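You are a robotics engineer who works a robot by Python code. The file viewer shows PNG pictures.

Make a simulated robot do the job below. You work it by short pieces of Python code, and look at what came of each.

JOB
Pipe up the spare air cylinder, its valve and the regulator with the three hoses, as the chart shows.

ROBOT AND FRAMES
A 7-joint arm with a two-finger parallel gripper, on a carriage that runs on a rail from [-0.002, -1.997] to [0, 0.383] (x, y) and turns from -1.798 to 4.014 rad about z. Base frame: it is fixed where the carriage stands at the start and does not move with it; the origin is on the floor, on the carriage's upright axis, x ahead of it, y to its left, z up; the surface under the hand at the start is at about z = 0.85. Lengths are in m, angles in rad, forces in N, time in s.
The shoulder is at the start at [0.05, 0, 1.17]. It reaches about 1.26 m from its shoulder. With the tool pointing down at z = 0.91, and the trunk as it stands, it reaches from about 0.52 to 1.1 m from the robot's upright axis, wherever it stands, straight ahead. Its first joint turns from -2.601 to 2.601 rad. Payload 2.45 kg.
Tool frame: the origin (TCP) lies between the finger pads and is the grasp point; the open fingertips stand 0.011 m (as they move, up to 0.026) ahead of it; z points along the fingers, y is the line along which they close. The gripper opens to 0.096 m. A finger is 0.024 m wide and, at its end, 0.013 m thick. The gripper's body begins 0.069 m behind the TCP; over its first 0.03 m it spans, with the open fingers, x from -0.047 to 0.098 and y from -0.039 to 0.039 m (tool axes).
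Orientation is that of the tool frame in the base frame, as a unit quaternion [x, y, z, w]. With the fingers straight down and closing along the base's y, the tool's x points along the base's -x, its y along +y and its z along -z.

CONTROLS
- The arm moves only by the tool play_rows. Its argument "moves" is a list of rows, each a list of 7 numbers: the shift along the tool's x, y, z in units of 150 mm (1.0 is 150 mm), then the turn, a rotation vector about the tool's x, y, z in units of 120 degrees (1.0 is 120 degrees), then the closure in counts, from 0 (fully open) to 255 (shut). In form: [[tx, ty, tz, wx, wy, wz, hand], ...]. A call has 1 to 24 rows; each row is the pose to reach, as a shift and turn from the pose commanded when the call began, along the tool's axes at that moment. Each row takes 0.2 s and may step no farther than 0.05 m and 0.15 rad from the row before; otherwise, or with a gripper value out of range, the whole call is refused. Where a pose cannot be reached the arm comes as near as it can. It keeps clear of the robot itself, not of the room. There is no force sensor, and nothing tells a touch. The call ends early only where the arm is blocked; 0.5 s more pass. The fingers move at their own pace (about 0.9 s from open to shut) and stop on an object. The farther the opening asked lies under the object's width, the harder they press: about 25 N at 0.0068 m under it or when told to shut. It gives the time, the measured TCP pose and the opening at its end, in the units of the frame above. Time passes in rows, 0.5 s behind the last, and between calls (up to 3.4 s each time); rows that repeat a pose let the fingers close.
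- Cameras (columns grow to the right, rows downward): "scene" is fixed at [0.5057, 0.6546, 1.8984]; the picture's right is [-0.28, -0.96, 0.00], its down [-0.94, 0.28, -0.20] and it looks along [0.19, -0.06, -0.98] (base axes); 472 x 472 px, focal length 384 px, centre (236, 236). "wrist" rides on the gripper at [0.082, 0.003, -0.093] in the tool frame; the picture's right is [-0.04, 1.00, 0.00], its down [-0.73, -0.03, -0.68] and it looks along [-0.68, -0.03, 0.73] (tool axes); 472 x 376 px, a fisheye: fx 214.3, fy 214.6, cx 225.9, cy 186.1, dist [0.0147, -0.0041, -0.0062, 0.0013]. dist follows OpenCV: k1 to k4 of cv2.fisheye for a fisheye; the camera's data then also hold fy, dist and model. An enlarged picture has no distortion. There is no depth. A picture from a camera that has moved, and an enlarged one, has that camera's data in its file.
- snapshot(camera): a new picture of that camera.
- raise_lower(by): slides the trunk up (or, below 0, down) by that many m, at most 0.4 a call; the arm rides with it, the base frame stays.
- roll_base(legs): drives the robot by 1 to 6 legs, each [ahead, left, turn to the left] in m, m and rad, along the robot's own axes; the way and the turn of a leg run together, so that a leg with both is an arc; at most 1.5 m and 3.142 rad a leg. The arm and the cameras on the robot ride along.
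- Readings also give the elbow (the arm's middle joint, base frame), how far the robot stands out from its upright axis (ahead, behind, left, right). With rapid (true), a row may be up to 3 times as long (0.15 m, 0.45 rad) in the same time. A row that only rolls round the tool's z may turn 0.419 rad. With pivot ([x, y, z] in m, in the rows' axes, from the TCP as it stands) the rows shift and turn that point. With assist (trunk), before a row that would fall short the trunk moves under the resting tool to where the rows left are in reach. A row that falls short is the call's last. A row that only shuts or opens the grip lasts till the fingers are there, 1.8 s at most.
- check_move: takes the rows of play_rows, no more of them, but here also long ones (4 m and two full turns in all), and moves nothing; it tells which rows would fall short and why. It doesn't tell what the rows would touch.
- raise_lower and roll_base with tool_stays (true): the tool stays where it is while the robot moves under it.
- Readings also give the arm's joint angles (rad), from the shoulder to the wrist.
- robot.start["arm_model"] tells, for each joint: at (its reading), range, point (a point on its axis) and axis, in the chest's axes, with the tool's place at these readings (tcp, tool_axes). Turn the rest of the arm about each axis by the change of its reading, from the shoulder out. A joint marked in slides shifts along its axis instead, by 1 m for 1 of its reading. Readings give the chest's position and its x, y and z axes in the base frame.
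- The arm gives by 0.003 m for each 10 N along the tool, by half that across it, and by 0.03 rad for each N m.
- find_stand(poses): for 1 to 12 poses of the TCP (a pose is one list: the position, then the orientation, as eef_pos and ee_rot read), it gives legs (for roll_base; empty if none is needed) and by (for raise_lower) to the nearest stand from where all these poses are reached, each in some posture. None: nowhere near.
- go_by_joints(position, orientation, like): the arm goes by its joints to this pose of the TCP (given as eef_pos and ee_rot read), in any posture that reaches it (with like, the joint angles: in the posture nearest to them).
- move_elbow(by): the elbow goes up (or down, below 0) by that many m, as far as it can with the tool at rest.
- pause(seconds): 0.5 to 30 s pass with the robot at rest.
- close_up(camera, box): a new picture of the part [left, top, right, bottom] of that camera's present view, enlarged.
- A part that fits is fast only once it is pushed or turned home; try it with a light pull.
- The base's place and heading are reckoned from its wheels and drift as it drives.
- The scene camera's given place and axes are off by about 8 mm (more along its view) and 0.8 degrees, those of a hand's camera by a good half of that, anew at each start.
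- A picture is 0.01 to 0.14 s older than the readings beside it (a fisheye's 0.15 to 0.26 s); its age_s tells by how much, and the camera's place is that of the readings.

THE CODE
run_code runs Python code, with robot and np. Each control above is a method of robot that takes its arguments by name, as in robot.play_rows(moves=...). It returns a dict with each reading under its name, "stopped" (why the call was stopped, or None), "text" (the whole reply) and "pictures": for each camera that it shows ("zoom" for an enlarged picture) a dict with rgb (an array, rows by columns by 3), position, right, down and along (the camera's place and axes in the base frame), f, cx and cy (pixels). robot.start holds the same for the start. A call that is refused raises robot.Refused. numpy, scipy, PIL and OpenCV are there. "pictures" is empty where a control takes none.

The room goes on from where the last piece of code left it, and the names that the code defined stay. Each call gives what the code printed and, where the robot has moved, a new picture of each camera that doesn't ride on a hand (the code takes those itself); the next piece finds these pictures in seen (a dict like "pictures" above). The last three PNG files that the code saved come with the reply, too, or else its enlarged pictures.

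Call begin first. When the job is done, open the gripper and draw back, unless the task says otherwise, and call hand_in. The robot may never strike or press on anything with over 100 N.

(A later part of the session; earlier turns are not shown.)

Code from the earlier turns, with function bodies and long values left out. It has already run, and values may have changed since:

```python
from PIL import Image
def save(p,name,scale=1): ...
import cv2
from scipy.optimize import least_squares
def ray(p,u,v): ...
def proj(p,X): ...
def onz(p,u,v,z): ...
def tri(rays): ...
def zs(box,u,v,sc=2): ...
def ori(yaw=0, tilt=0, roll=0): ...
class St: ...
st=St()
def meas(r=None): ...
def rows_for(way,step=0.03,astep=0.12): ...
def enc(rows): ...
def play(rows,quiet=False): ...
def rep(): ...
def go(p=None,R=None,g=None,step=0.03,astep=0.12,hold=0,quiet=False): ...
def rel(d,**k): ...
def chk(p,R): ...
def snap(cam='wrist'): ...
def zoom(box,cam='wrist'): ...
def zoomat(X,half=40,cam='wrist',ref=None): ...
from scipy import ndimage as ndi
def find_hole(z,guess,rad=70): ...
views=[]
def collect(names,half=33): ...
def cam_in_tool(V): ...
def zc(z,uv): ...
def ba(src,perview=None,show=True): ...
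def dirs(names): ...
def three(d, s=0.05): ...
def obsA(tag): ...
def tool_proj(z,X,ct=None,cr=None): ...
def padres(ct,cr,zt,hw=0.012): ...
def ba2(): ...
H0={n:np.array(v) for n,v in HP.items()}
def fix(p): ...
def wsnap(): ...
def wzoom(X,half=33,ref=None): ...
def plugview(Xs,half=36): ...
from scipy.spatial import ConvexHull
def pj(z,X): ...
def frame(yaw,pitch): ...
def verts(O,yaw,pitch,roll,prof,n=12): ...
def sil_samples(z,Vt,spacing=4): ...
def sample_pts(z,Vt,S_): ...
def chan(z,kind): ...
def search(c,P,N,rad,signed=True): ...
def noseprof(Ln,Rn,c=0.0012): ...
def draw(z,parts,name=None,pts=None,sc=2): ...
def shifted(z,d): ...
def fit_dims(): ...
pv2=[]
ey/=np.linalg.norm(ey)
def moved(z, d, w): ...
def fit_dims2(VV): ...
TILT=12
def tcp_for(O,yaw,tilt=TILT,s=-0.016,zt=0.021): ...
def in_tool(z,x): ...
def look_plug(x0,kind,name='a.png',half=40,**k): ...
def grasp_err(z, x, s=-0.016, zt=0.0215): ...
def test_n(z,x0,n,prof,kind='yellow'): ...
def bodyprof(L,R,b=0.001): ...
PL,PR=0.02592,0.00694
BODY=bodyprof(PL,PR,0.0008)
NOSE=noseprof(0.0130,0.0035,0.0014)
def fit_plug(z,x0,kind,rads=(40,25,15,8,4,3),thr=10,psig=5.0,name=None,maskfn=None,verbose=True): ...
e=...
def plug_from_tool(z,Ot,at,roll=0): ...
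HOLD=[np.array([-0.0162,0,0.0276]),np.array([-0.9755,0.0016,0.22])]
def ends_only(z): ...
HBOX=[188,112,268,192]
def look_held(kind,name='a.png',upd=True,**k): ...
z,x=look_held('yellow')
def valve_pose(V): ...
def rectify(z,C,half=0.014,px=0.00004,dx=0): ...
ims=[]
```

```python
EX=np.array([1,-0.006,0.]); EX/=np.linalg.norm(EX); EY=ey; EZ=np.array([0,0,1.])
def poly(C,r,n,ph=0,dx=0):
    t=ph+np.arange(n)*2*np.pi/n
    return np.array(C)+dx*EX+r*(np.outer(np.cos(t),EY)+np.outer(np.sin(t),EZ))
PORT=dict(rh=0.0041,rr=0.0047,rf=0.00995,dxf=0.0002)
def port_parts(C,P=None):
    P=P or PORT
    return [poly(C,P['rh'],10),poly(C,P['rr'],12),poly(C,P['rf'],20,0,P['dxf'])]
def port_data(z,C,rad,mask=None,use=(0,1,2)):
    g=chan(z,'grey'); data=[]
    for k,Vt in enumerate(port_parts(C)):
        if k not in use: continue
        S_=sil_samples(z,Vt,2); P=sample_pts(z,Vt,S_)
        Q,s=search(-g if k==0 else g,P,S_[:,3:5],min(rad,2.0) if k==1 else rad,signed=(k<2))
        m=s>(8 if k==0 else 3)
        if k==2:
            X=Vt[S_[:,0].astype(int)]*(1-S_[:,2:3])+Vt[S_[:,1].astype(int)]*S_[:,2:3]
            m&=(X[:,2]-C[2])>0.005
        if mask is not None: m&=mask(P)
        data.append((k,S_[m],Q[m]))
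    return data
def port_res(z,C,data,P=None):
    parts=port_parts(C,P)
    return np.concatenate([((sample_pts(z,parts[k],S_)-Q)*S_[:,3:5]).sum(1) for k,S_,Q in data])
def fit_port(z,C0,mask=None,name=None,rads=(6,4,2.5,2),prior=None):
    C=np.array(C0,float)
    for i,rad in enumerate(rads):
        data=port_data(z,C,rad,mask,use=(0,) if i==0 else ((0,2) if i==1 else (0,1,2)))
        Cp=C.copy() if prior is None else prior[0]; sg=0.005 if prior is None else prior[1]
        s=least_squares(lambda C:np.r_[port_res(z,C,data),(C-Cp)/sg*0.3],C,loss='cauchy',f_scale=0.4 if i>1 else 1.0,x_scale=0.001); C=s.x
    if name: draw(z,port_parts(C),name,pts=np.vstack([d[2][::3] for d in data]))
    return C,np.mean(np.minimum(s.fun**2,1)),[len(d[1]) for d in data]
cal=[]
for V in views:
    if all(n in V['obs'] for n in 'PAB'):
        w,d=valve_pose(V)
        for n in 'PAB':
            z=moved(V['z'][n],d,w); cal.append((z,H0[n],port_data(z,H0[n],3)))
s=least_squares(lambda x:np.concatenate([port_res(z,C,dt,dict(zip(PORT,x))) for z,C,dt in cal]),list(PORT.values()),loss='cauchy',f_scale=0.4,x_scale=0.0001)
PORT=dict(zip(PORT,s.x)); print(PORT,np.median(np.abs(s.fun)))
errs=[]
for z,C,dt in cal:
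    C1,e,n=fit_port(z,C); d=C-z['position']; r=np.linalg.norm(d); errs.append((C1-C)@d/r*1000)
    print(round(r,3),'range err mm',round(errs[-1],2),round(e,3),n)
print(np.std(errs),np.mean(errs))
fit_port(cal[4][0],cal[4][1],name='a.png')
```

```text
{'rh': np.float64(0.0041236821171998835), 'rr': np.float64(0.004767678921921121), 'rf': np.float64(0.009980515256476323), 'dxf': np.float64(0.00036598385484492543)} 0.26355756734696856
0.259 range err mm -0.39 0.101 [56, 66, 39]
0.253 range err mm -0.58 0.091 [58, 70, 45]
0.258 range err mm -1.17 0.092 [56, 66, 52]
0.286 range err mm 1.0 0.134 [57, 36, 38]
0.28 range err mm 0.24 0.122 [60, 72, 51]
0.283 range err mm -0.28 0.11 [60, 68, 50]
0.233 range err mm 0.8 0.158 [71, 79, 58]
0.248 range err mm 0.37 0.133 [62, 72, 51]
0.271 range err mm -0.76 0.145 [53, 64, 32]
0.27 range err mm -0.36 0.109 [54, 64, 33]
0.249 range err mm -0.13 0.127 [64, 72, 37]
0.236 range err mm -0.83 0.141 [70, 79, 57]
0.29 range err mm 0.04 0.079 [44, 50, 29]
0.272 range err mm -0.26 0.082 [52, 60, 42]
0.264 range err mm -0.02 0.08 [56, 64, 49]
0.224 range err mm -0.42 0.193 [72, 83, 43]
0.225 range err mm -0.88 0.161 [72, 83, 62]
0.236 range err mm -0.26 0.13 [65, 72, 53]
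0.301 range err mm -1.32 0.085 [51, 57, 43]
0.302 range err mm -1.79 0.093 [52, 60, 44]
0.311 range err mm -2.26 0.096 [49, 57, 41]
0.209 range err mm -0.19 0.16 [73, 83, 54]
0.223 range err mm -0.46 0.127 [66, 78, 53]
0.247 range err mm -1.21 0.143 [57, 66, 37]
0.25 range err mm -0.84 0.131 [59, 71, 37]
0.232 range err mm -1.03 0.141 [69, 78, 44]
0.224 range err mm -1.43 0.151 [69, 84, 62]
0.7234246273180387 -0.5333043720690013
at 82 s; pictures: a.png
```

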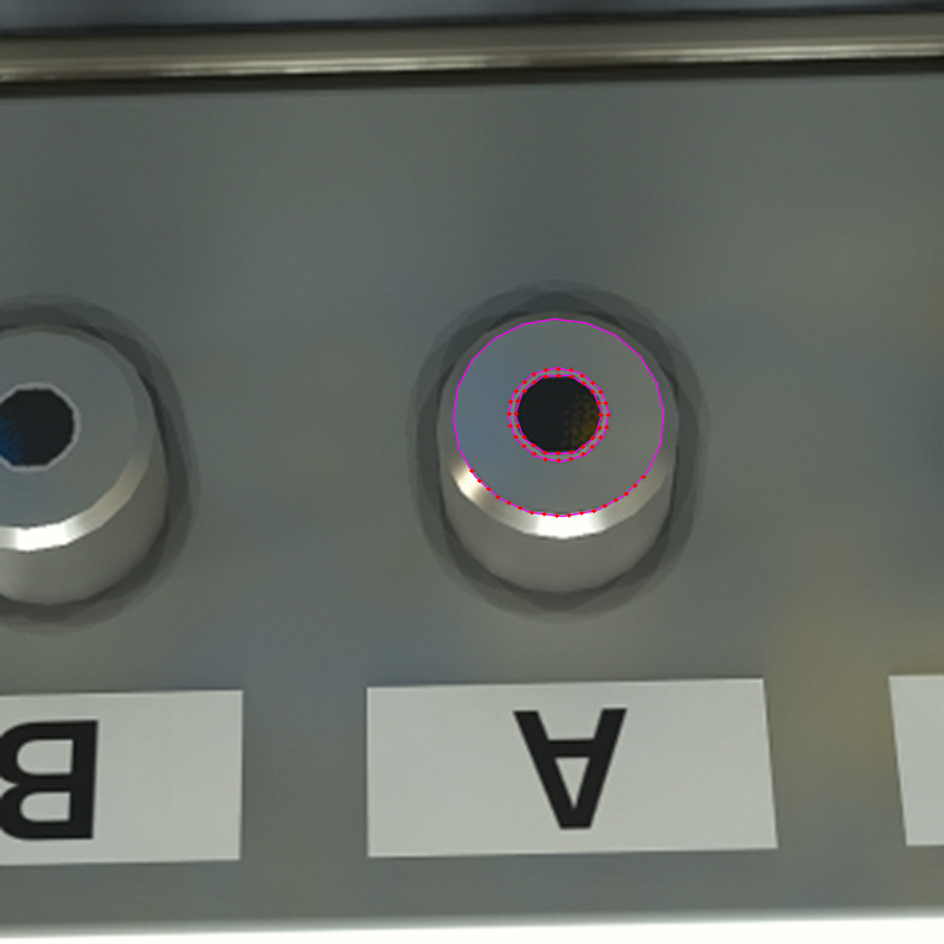

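```python
YAW=np.degrees(np.arctan2(EX[1],EX[0]))
def pose_for(C,gap,tilt=None):
    Ot,at=HOLD; R=ori(YAW,np.degrees(np.arcsin(at[2])) if tilt is None else tilt)
    return np.array(C)-gap*EX-R.apply(Ot+0.013*at),R
go([0.775,0.55,0.93],ori(25,12),step=0.015,astep=0.08,hold=1)
save(wsnap(),'a.png',2)
p,R=pose_for(H0['REAR'],0.04,12); print(p)
go([0.785,0.43,0.93],ori(0,12),step=0.015,astep=0.08,hold=1)
save(wsnap(),'b.png',2)
```

```text
t 84.7 pos [0.776  0.5516 0.9289] err mm [ 1.   1.6 -1.1] rot err deg [ 0.13  0.15 -0.01] w 0.0141 q [-0.264, 1.531, 0.126, 0.122, 0.042, -1.326, -0.194]
[0.7922 0.3515 0.9257]
t 87.0 pos [0.7851 0.4316 0.9283] err mm [ 0.1  1.6 -1.7] rot err deg [ 0.1  -0.05  0.13] w 0.0141 q [-0.12, 1.529, 0.119, 0.115, -0.019, -1.319, 0.106]
at 87 s; pictures: scene, a.png, b.png
```

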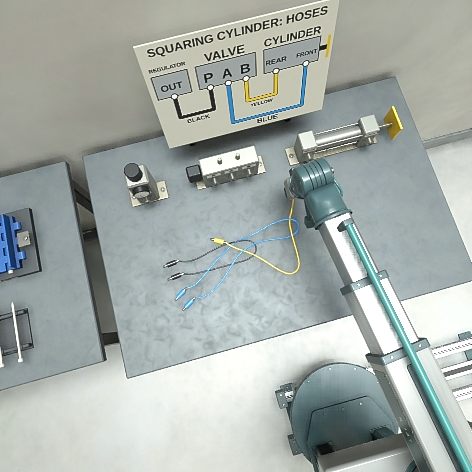

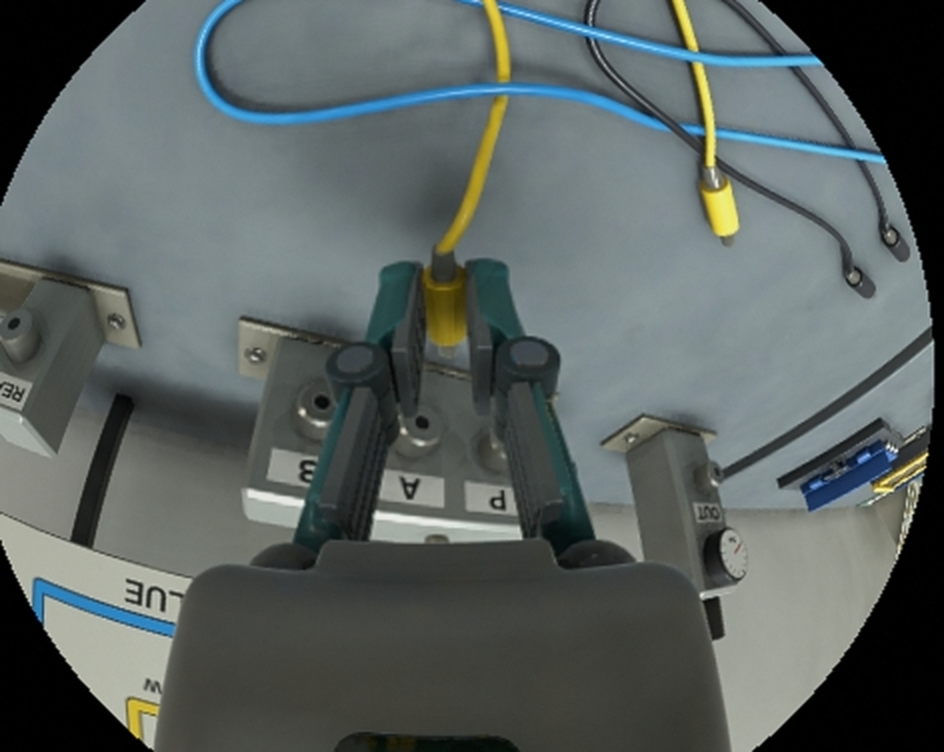

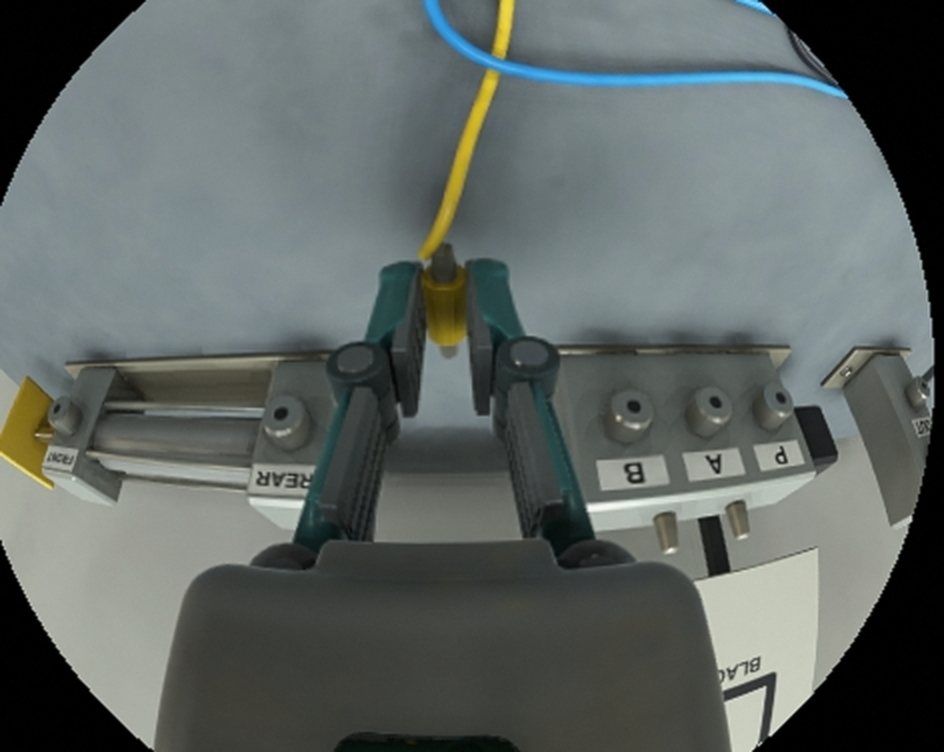

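```python
def gapmask(z):
    # region between the closed fingers, beyond the plug's nose
    pt,Rt=z['tool']; Ot,at=HOLD
    Vn=verts(*(lambda x:(x[:3],x[3],x[4],0))(plug_from_tool(z,Ot,at)),noseprof(0.0137,0.0042,0.0014)+[(0,0.0077),(-0.02,0.0077)][:0])
    Vb=verts(*(lambda x:(x[:3],x[3],x[4],0))(plug_from_tool(z,Ot,at)),[(0.0005,0.0076),(-0.02,0.0076)])
    hs=[]
    for Vt in (Vn,Vb):
        P=pj(z,Vt); hs.append(P[ConvexHull(P).vertices].astype(np.float32))
    for sg in (-1,1):
        B=np.array([[x,sg*y,zz] for x in (-0.013,0.013) for y in (0.0062,0.03) for zz in (0.027,-0.02)])
        P=pj(z,pt+Rt.apply(B)); hs.append(P[ConvexHull(P).vertices].astype(np.float32))
    return lambda P:np.array([all(cv2.pointPolygonTest(h,(float(u),float(v)),False)<0 for h in hs) for u,v in P])
def look_port(name,png='b.png',Cg=None,seek=True):
    w=wsnap(); Cg=H0[name] if Cg is None else Cg
    z=wzoom(Cg,33,w); C=np.array(Cg,float)
    if seek:
        h=find_hole(z,pj(z,C)[0],90)
        if h is None: print('hole not found whole')
        else:
            o,d=ray(z,*h[0]); C=o+d*np.linalg.norm(C-o)
    C,e,n=fit_port(z,C,mask=gapmask(z))
    pt,Rt=z['tool']; Ot,at=HOLD; tip=pt+Rt.apply(Ot+0.013*at); D=C-tip; d=np.array([D@EX,D@EY,D@EZ])
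    xp=plug_from_tool(z,Ot,at)
    print('port',C,'fit',round(e,3),n,'hole - tip mm',(d*1000).round(2),'plug yaw,pitch',np.degrees(xp[3:5]).round(2))
    if png: draw(z,port_parts(C)+[verts(xp[:3],*xp[3:6],NOSE)],png)
    return z,C,d
p,R=pose_for(H0['REAR'],0.04,12); go(p,R,step=0.015)
p,R=pose_for(H0['REAR'],0.025,12); go(p,R,step=0.008,hold=1)
z,x=look_held('yellow'); z,C,d=look_port('REAR')
```

```text
t 88.7 pos [0.7922 0.3523 0.9265] err mm [0.0353 0.7778 0.7568] rot err deg [0.25 0.07 0.14] w 0.0141 q [-0.007, 1.524, 0.12, 0.117, 0.003, -1.314, -0.002]
t 89.5 pos [0.8069 0.3522 0.9248] err mm [-0.2644  0.7678 -0.9432] rot err deg [ 0.05  0.07 -0.11] w 0.0141 q [-0.009, 1.525, 0.127, 0.124, 0.002, -1.316, 0.0]
plug [0.8287 0.3523 0.9008] [-0.7  0.3  4.2] err 0.137 n 76
in tool mm [-16.66  -0.31  28.23] tip [-29.39  -0.38  30.85] tilt 11.64 side -0.32
port [0.8685 0.3516 0.9012] fit 0.269 [95, 107, 76] hole - tip mm [26.76 -0.46  0.4 ] plug yaw,pitch [-0.66  0.28]
at 90 s; pictures: scene, a.png, b.png
```

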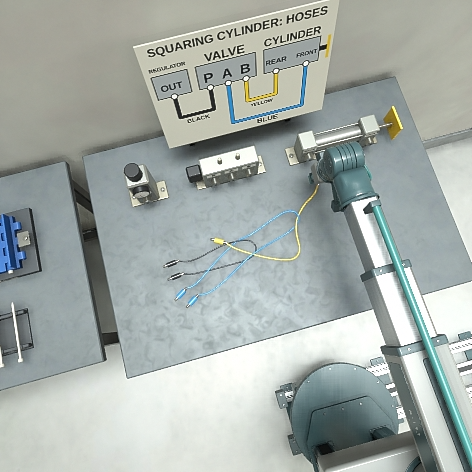

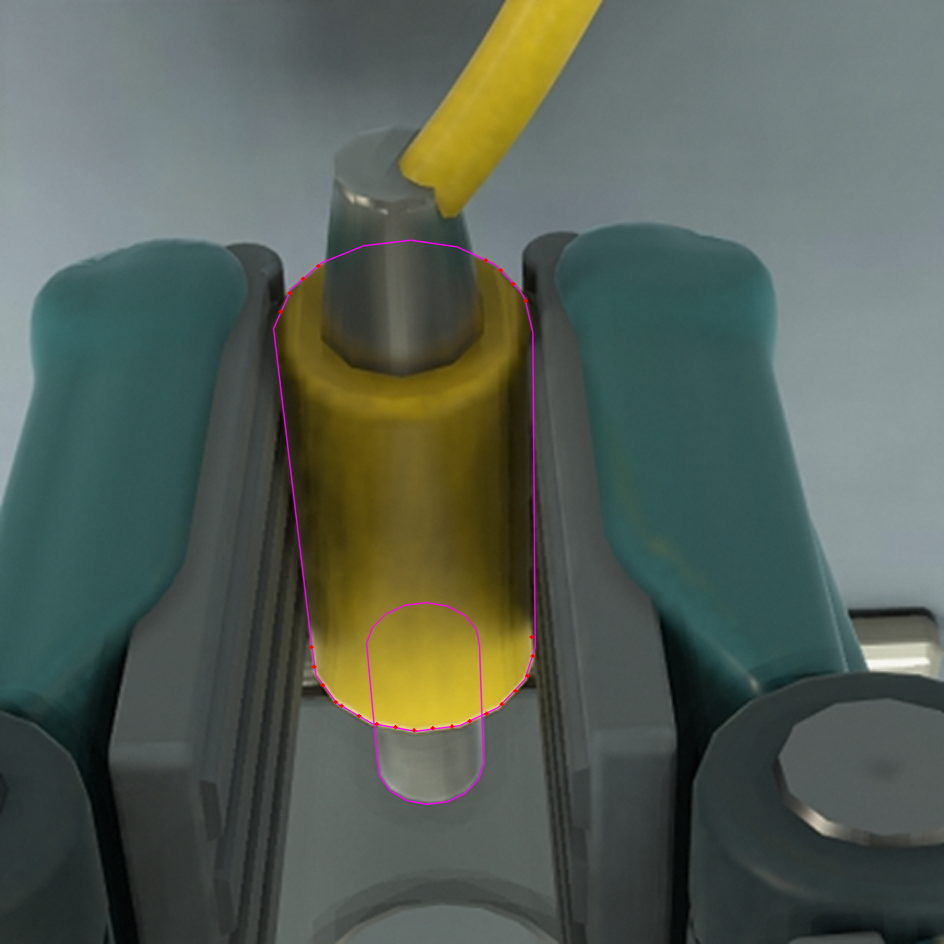

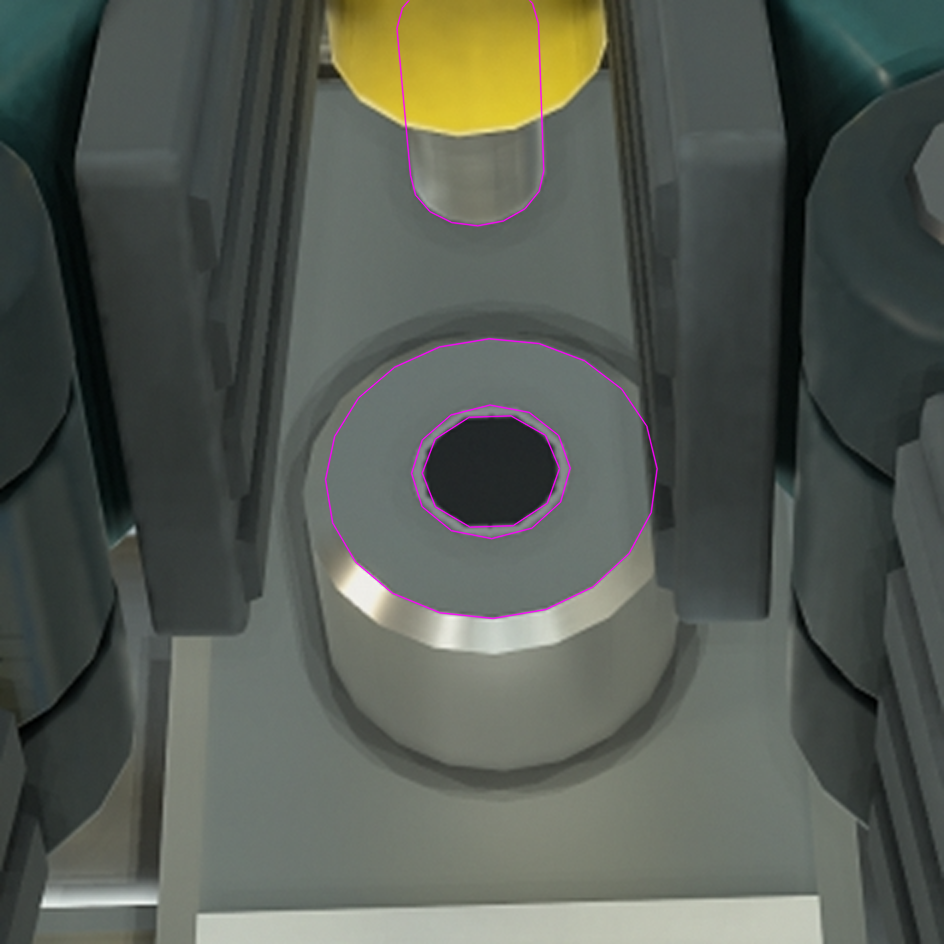

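```python
def step_to(d,gap,gain=1.0,step=0.004):
    rel(EX*(d[0]-gap)+gain*(EY*d[1]+EZ*d[2]),step=step,hold=1,quiet=True)
def tip_now():
    w=wsnap(); pt,Rt=w['tool']; return pt+Rt.apply(HOLD[0]+0.013*HOLD[1])
def near(name,gap,png):
    return look_port(name,png,Cg=tip_now()+EX*gap,seek=gap>0.011)
step_to(d,0.013); z,C,d=near('REAR',0.013,'a.png')
step_to(d,0.006); z,C,d=near('REAR',0.006,'b.png')
```

```text
port [0.8672 0.3525 0.9023] fit 0.301 [98, 117, 69] hole - tip mm [11.6   1.1  -0.18] plug yaw,pitch [-0.59  0.28]
port [0.87   0.3533 0.9013] fit 0.303 [80, 93, 76] hole - tip mm [ 8.35 -0.06  0.01] plug yaw,pitch [-0.62  0.3 ]
at 92 s; pictures: scene, a.png, b.png
```

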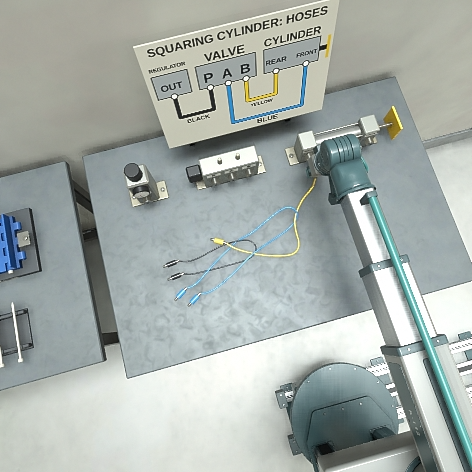

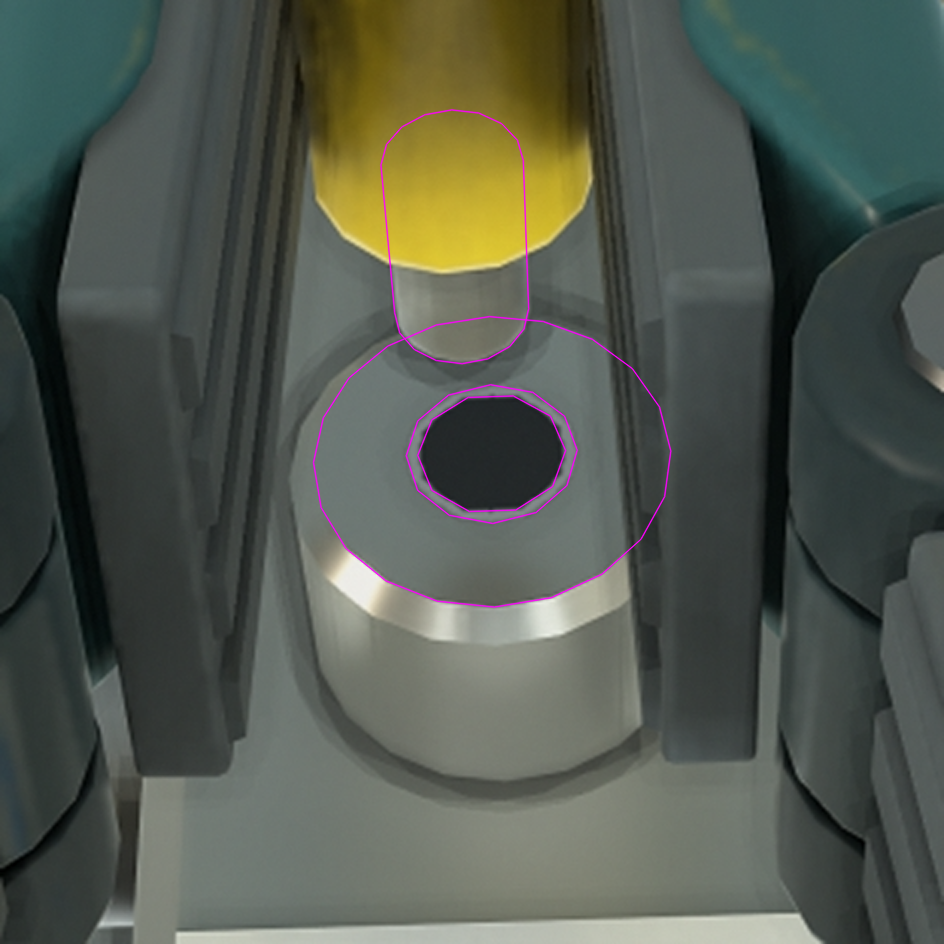

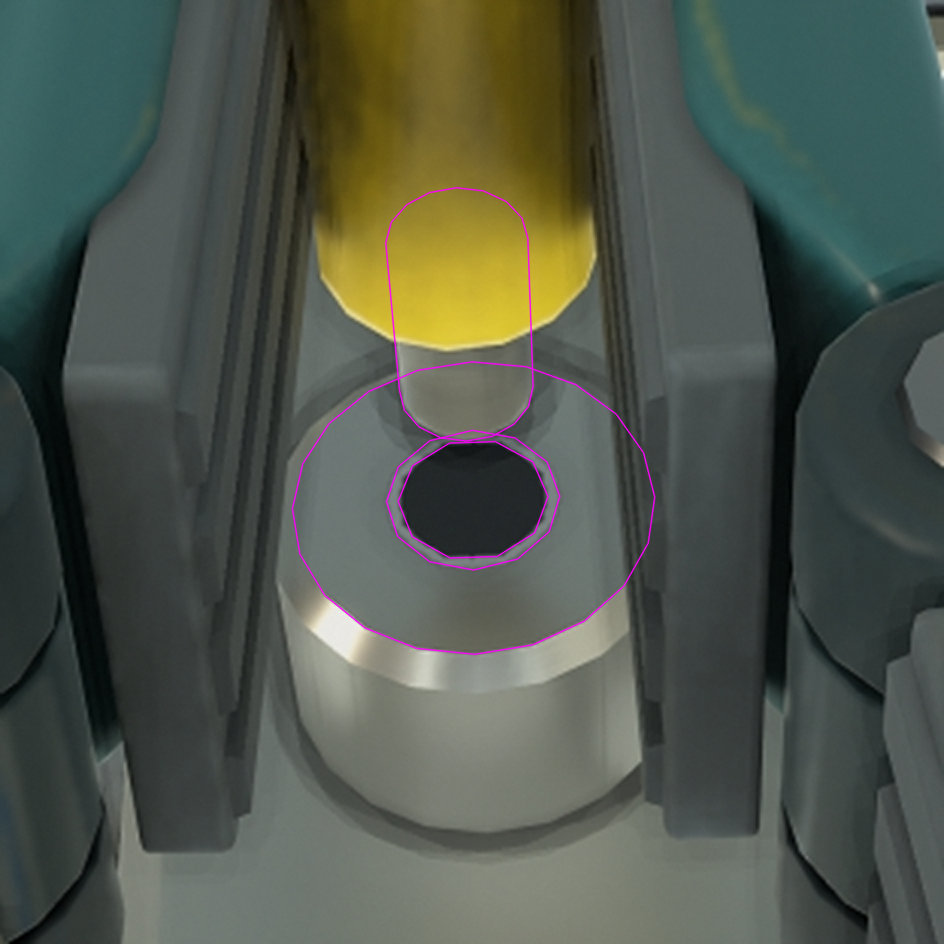

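```python
NP=[10,12,20]
def port_parts(C,P=None):
    P=P or PORT
    return [poly(C,P['rh'],NP[0]),poly(C,P['rr'],NP[1],0,P.get('dxr',0)),poly(C,P['rf'],NP[2],0,P['dxf'])]
m=gapmask(z)
for k,opts in ((0,(10,12,14)),(1,(10,12,14,16)),(2,(14,16,18,20,22))):
    best=[]
    for n in opts:
        NP[k]=n; dt=port_data(z,C,2.5,m,use=(k,))
        s=least_squares(lambda C_:port_res(z,C_,dt),C,loss='cauchy',f_scale=0.4,x_scale=0.001); best.append((np.mean(np.minimum(s.fun**2,1)),n))
    print(k,best); NP[k]=min(best)[1]
PORT['dxr']=0.0001
cal=[(z_,C_,port_data(z_,C_,2.5)) for z_,C_,_ in cal]
s=least_squares(lambda x:np.concatenate([port_res(z_,C_,dt,dict(zip(PORT,x))) for z_,C_,dt in cal]),list(PORT.values()),loss='cauchy',f_scale=0.4,x_scale=0.0001)
PORT=dict(zip(PORT,s.x)); print(PORT,np.median(np.abs(s.fun)))
errs=[]
for z_,C_,dt in cal:
    C1,e,n=fit_port(z_,C_); d_=C_-z_['position']; errs.append((C1-C_)@d_/np.linalg.norm(d_)*1000)
print(np.round(errs,1),np.std(errs),np.mean(errs))
z,C,d=near('REAR',0.008,'a.png')
```

```text
0 [(np.float64(0.33414662114714816), 10), (np.float64(0.30231225524650984), 12), (np.float64(0.24633672843086907), 14)]
1 [(np.float64(0.34659012405168965), 10), (np.float64(0.28562273834235286), 12), (np.float64(0.18700841308303107), 14), (np.float64(0.09372348919924382), 16)]
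2 [(np.float64(0.30047988499129835), 14), (np.float64(0.29644195851295924), 16), (np.float64(0.3145589327254766), 18), (np.float64(0.014713189522368933), 20), (np.float64(0.21131984129142137), 22)]
{'rh': np.float64(0.004060581152446901), 'rr': np.float64(0.004717257300090264), 'rf': np.float64(0.00997623158860103), 'dxf': np.float64(0.00037211332632014363), 'dxr': np.float64(-5.70349728677645e-05)} 0.24298046717386576
[-0.2 -0.3 -0.8  0.8  0.4 -0.3  1.1  0.6 -0.3  0.1  0.2 -0.6  0.2 -0.1  0.1 -0.  -0.6  0.  -1.2 -1.7 -2.1  0.2  0.  -0.8 -0.4 -0.6 -1. ] 0.7001376391865526 -0.2749553613220841
port [0.87   0.3533 0.9012] fit 0.252 [78, 88, 77] hole - tip mm [ 8.44 -0.07 -0.05] plug yaw,pitch [-0.62  0.3 ]
at 92 s; pictures: a.png
```

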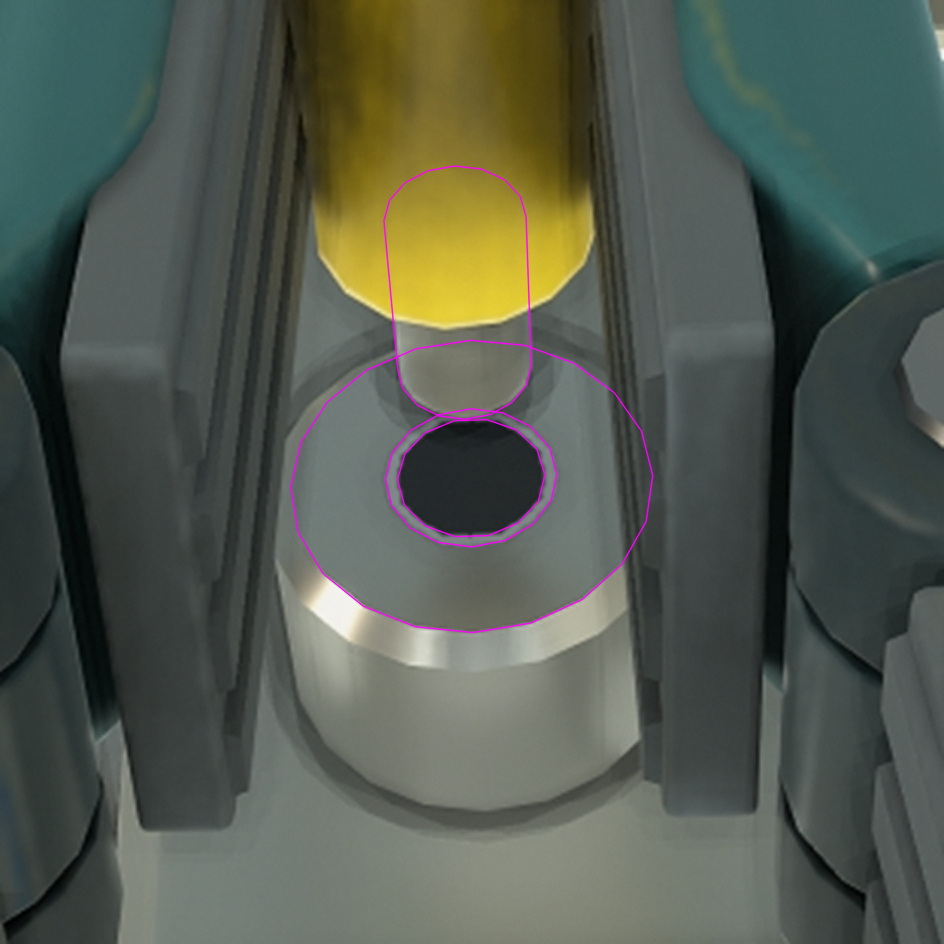

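```python
def port_parts(C,P=None):
    P=P or PORT
    return [poly(C,P['rh'],12,np.pi/12),poly(C,P['rr'],12,np.pi/12,P.get('dxr',0)),poly(C,P['rf'],20,0,P['dxf'])]
cal=[(z_,C_,port_data(z_,C_,2.5)) for z_,C_,_ in cal]
s=least_squares(lambda x:np.concatenate([port_res(z_,C_,dt,dict(zip(PORT,x))) for z_,C_,dt in cal]),list(PORT.values()),loss='cauchy',f_scale=0.4,x_scale=0.0001)
PORT=dict(zip(PORT,s.x)); print(PORT,np.median(np.abs(s.fun)))
errs=[]
for z_,C_,dt in cal:
    C1,e,n=fit_port(z_,C_); d_=C_-z_['position']; errs.append((C1-C_)@d_/np.linalg.norm(d_)*1000)
print(np.round(errs,1),np.std(errs),np.mean(errs))
z,C,d=near('REAR',0.008,'a.png')
step_to(d,0.003); z,C,d=near('REAR',0.003,'b.png'); rep()
```

```text
{'rh': np.float64(0.004086736308860049), 'rr': np.float64(0.004770312330622102), 'rf': np.float64(0.009975473198569187), 'dxf': np.float64(0.00037353132263390416), 'dxr': np.float64(-5.792562796956723e-05)} 0.2499979135805816
[-0.1 -0.2 -0.8  0.6  0.4 -0.3  1.3  0.8 -0.4  0.1 -0.  -0.7  0.3 -0.1  0.2  0.  -0.6  0.1 -1.  -1.5 -2.   0.2  0.2 -0.8 -0.2 -0.6 -1. ] 0.6839174284224101 -0.23227228241437675
port [0.8702 0.3533 0.9011] fit 0.292 [80, 91, 76] hole - tip mm [ 8.61 -0.07 -0.16] plug yaw,pitch [-0.62  0.3 ]
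port [0.8681 0.3514 0.9029] fit 0.278 [51, 57, 66] hole - tip mm [ 0.15 -0.73  0.59] plug yaw,pitch [-0.65  0.24]
t 92.8 pos [0.8335 0.353  0.9267] err mm [1.3707 1.1449 0.8945] rot err deg [ 0.05 -0.06 -0.11] w 0.0141 q [-0.009, 1.527, 0.14, 0.136, 0.002, -1.318, 0.0]
at 93 s; pictures: scene, a.png, b.png
```

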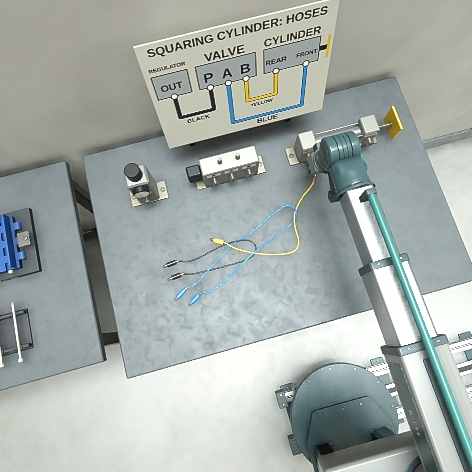

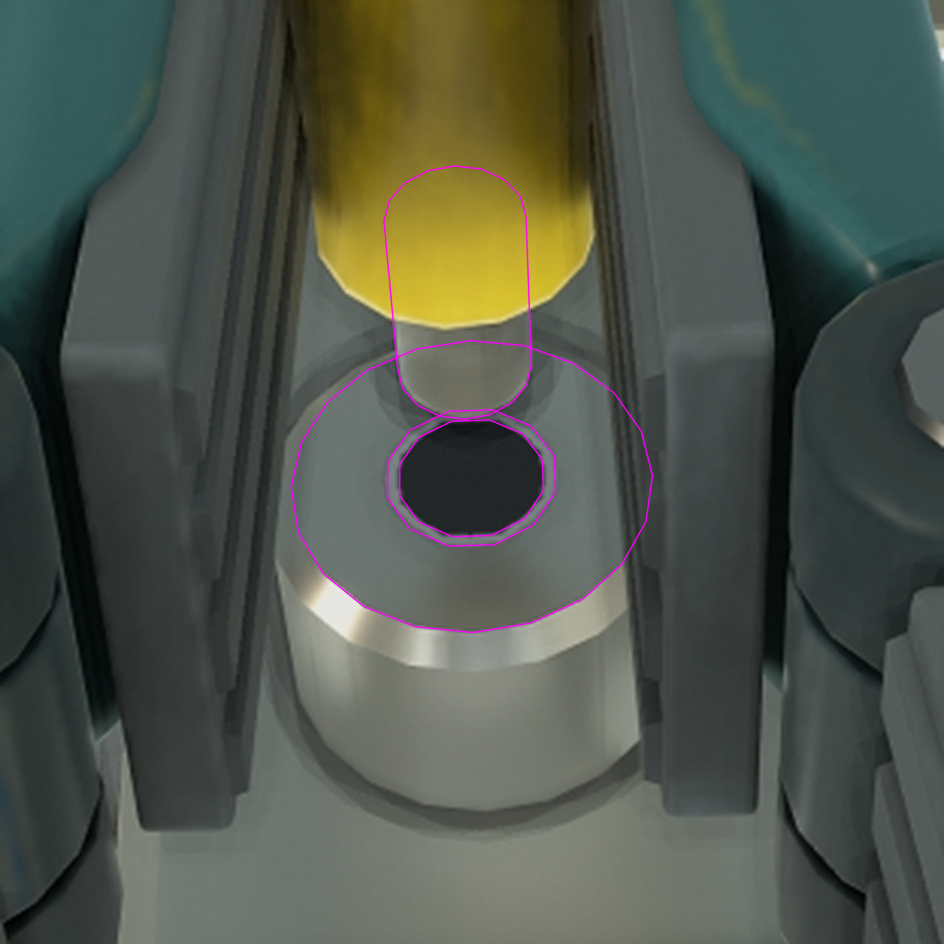

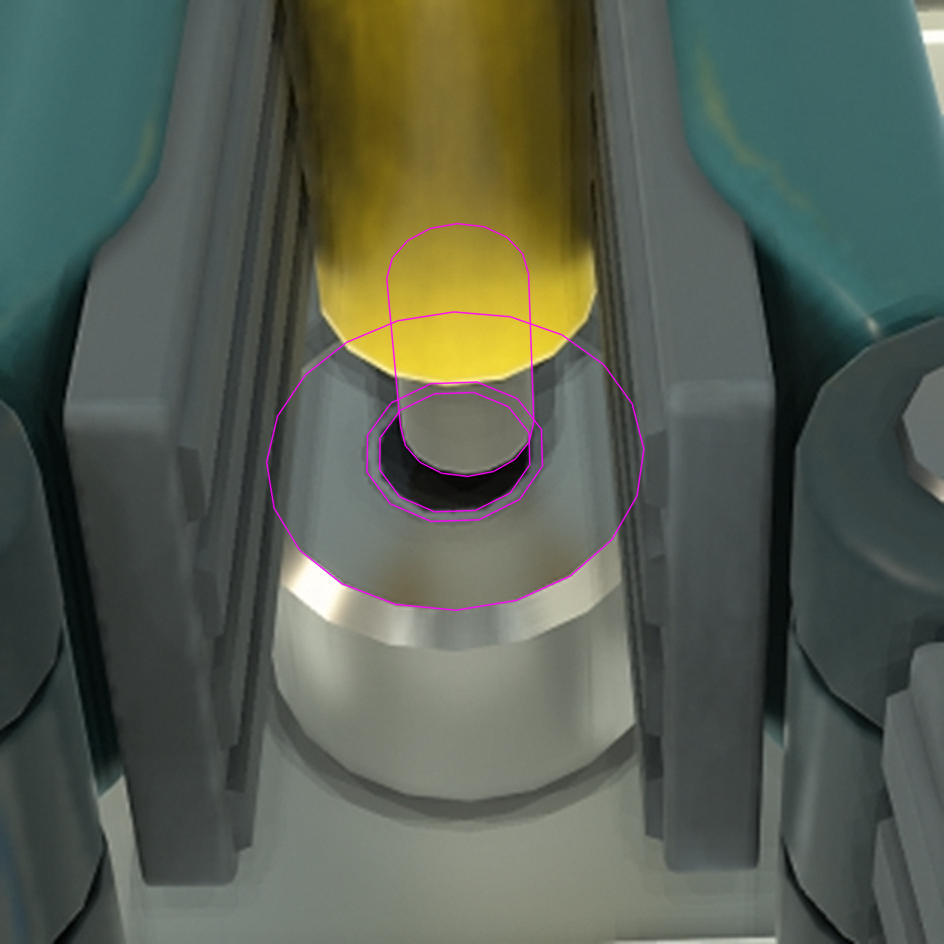

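```python
def rim_port(name,gap,png,rads=(20,10,5,3)):
    # port from its face rim only (the hole is hidden by the plug); range kept near the guess
    w=wsnap(); Cg=tip_now()+EX*gap; z=wzoom(Cg,33,w); C=Cg.copy(); m=gapmask(z)
    g=chan(z,'grey')
    for rad in rads:
        Vt=port_parts(C)[2]; S_=sil_samples(z,Vt,2); P=sample_pts(z,Vt,S_); Q,s_=search(-g,P,S_[:,3:5],rad)
        X=Vt[S_[:,0].astype(int)]; k=(s_>3)&((X[:,2]-C[2])>0.004)&m(P); dt=[(2,S_[k],Q[k])]
        s=least_squares(lambda C_:np.r_[port_res(z,C_,dt),(C_-Cg)[2]/0.0003],C,loss='cauchy',f_scale=max(0.5,rad/5),x_scale=0.001); C=s.x
    pt,Rt=z['tool']; D=C-(pt+Rt.apply(HOLD[0]+0.013*HOLD[1])); d=np.array([D@EX,D@EY,D@EZ])
    print('rim: hole - tip mm',(d*1000).round(2),'fit',np.mean(np.minimum(s.fun**2,1)).round(3),k.sum())
    xp=plug_from_tool(z,*HOLD)
    if png: draw(z,[port_parts(C)[2],verts(xp[:3],*xp[3:6],BODY)],png)
    return z,C,d
rel(EX*0.005+EY*d[1]*0.7+EZ*d[2]*0.7,step=0.002,hold=1)
z,x=look_held('yellow',upd=False); z,C,d=rim_port('REAR',-0.004,'b.png')
```

```text
t 93.8 pos [0.8357 0.3535 0.9259] err mm [-1.4261  2.1843 -0.3152] rot err deg [0.25 0.07 0.14] w 0.0141 q [-0.007, 1.527, 0.143, 0.14, 0.003, -1.321, -0.002]
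plug [0.8574 0.3527 0.9014] [-1.1 -1.5  3.8] err 0.093 n 82
in tool mm [-16.38  -0.33  28.14] tip [-29.03  -0.51  31.13] tilt 13.28 side -0.77
rim: hole - tip mm [-3.71 -0.04 -0.03] fit 0.012 52
at 94 s; pictures: scene, a.png, b.png
```

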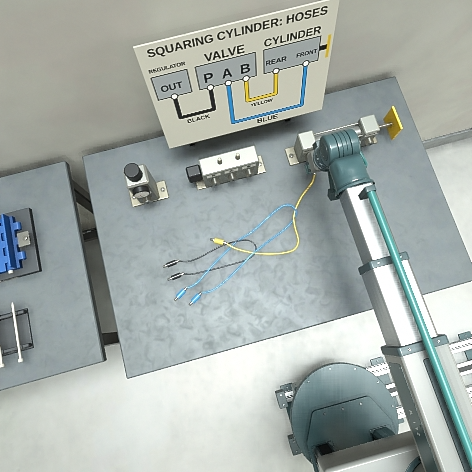

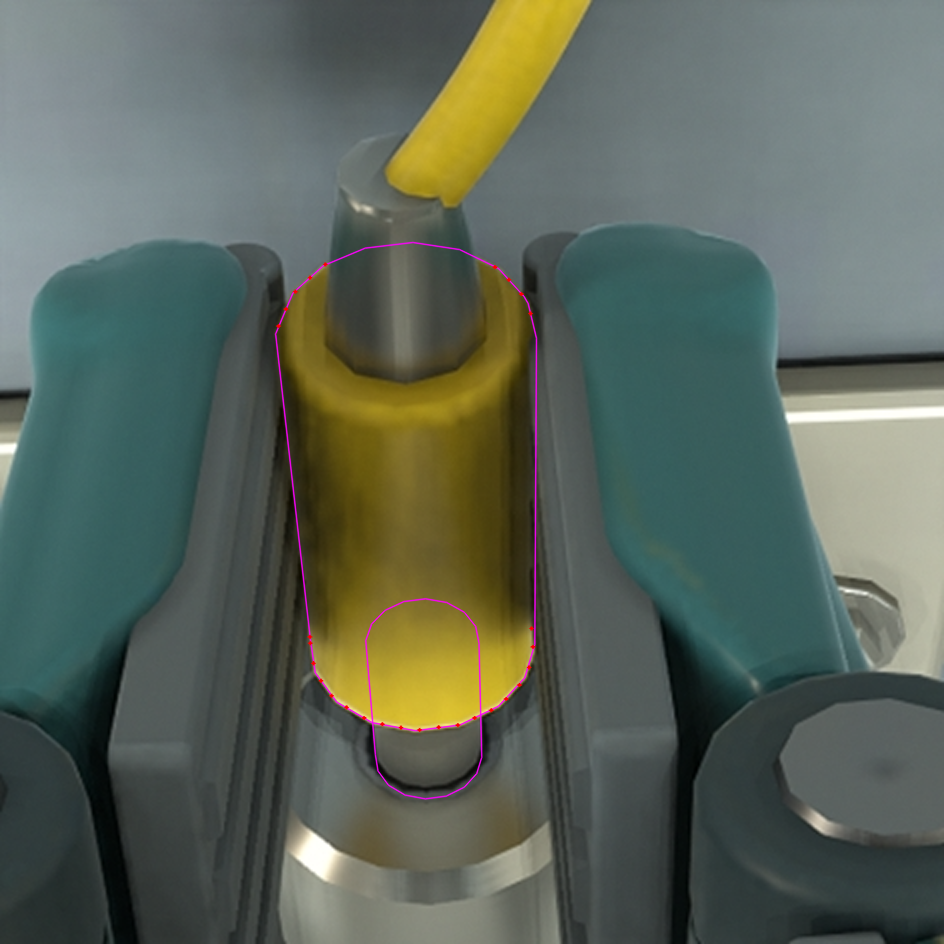

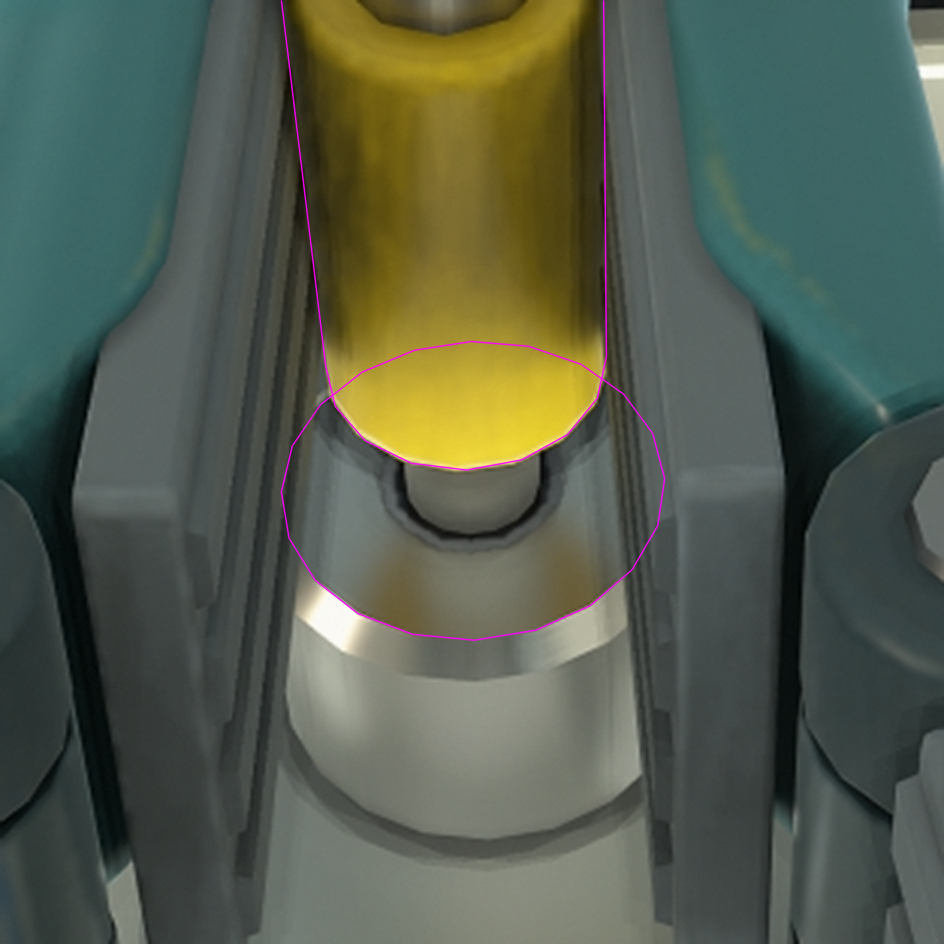

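```python
rel(EX*0.005,step=0.002,hold=1)
z,x=look_held('yellow',name=None); z,C,d=rim_port('REAR',-0.008,'a.png')
rel(EX*0.005,step=0.002,hold=1)
z,x=look_held('yellow',name=None); z,C,d=rim_port('REAR',-0.012,'b.png')
```

```text
t 94.8 pos [0.8403 0.3526 0.9258] err mm [-1.8261  1.3143 -0.4152] rot err deg [0.25 0.29 0.14] w 0.0141 q [-0.007, 1.529, 0.145, 0.141, 0.003, -1.325, -0.002]
plug [0.862  0.3528 0.9014] [-1.  -1.3  3.9] err 0.084 n 80
in tool mm [-16.54  -0.33  28.28] tip [-29.21  -0.49  31.19] tilt 12.93 side -0.72
rim: hole - tip mm [-5.15  0.1  -0.  ] fit 0.004 56
t 95.7 pos [0.8417 0.3524 0.9266] err mm [-5.426   1.1443  0.3848] rot err deg [0.15 0.75 0.01] w 0.0141 q [-0.009, 1.529, 0.147, 0.143, 0.002, -1.332, 0.002]
plug [0.8638 0.3515 0.9016] [-1.1 -2.   3.9] err 0.083 n 82
in tool mm [-16.32  -0.32  28.03] tip [-28.97  -0.48  31.02] tilt 13.29 side -0.72
rim: hole - tip mm [-15.09  -0.24   0.  ] fit 0.536 30
at 96 s; pictures: scene, a.png, b.png
```

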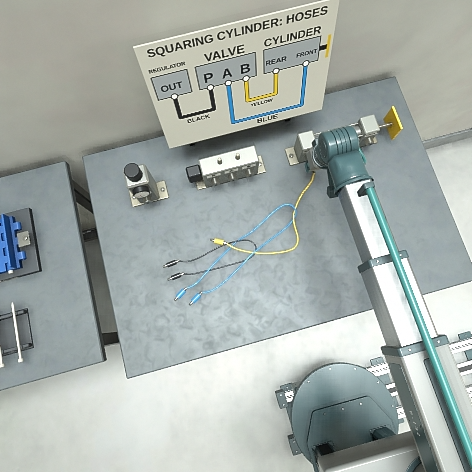

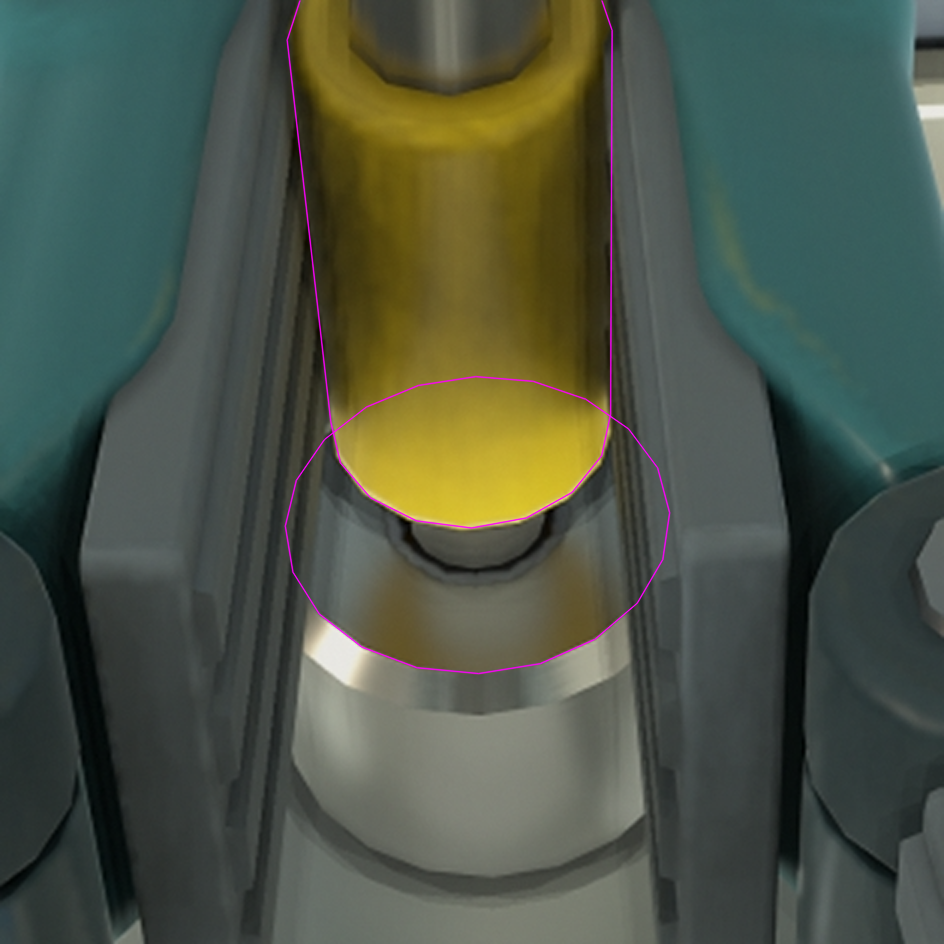

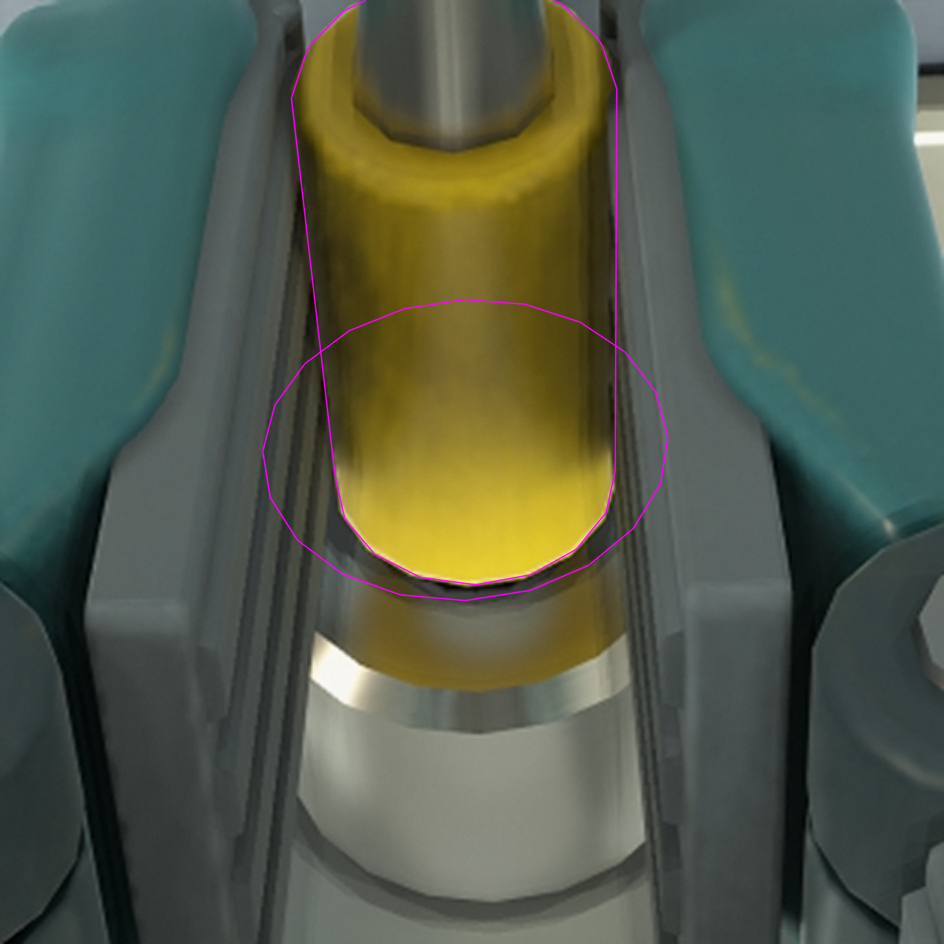

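```python
def gap_scan(png=None):
    z=fix(zoom([193,135,263,205])); xp=plug_from_tool(z,*HOLD); a,_,_=frame(xp[3],xp[4]); g=chan(z,'grey'); m=gapmask(z)
    t=np.radians(np.linspace(55,125,29)); sc=[]; gs=np.arange(-0.002,0.0135,0.0001)
    def arc(gap,r,dx): return pj(z,xp[:3]+a*gap+dx*EX+r*(np.outer(np.cos(t),EY)+np.outer(np.sin(t),EZ)))
    def val(P): return ndi.map_coordinates(g,[P[:,1]-0.5,P[:,0]-0.5],order=1)
    for gap in gs:
        r0=0.00993; inn=val(arc(gap,r0-0.0003,0.0004)); ch1=val(arc(gap,r0+0.00015,0.00055))
        ch2=val(arc(gap,0.0110,0.0014)); out=val(arc(gap,0.0112,0.0021))
        sc.append(np.mean(np.clip(ch1-inn,-30,30))+0.5*np.mean(np.clip(ch2-out,-30,30)))
    k=int(np.argmax(sc)); gap=gs[k]; print('gap body-face mm',round(gap*1000,1),'score',round(sc[k],1))
    if png: draw(z,[port_parts(xp[:3]+a*gap)[2],verts(xp[:3],*xp[3:6],BODY)],png)
    return gap
gap_scan('a.png')
rel(EX*0.005,step=0.002,hold=1)
z,x=look_held('yellow',name=None); gap_scan('b.png')
```

```text
gap body-face mm -2.0 score 17.7
t 96.6 pos [0.8474 0.3513 0.9268] err mm [-4.7259  0.0743  0.5848] rot err deg [0.15 0.75 0.01] w 0.0141 q [-0.007, 1.529, 0.15, 0.147, 0.002, -1.332, 0.0]
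plug [0.8684 0.3509 0.9024] [-1.  -1.8  4.2] err 0.087 n 81
in tool mm [-16.45  -0.33  28.19] tip [-29.11  -0.48  31.12] tilt 13.05 side -0.68
gap body-face mm 6.3 score 20.5
at 97 s; pictures: scene, a.png, b.png
```

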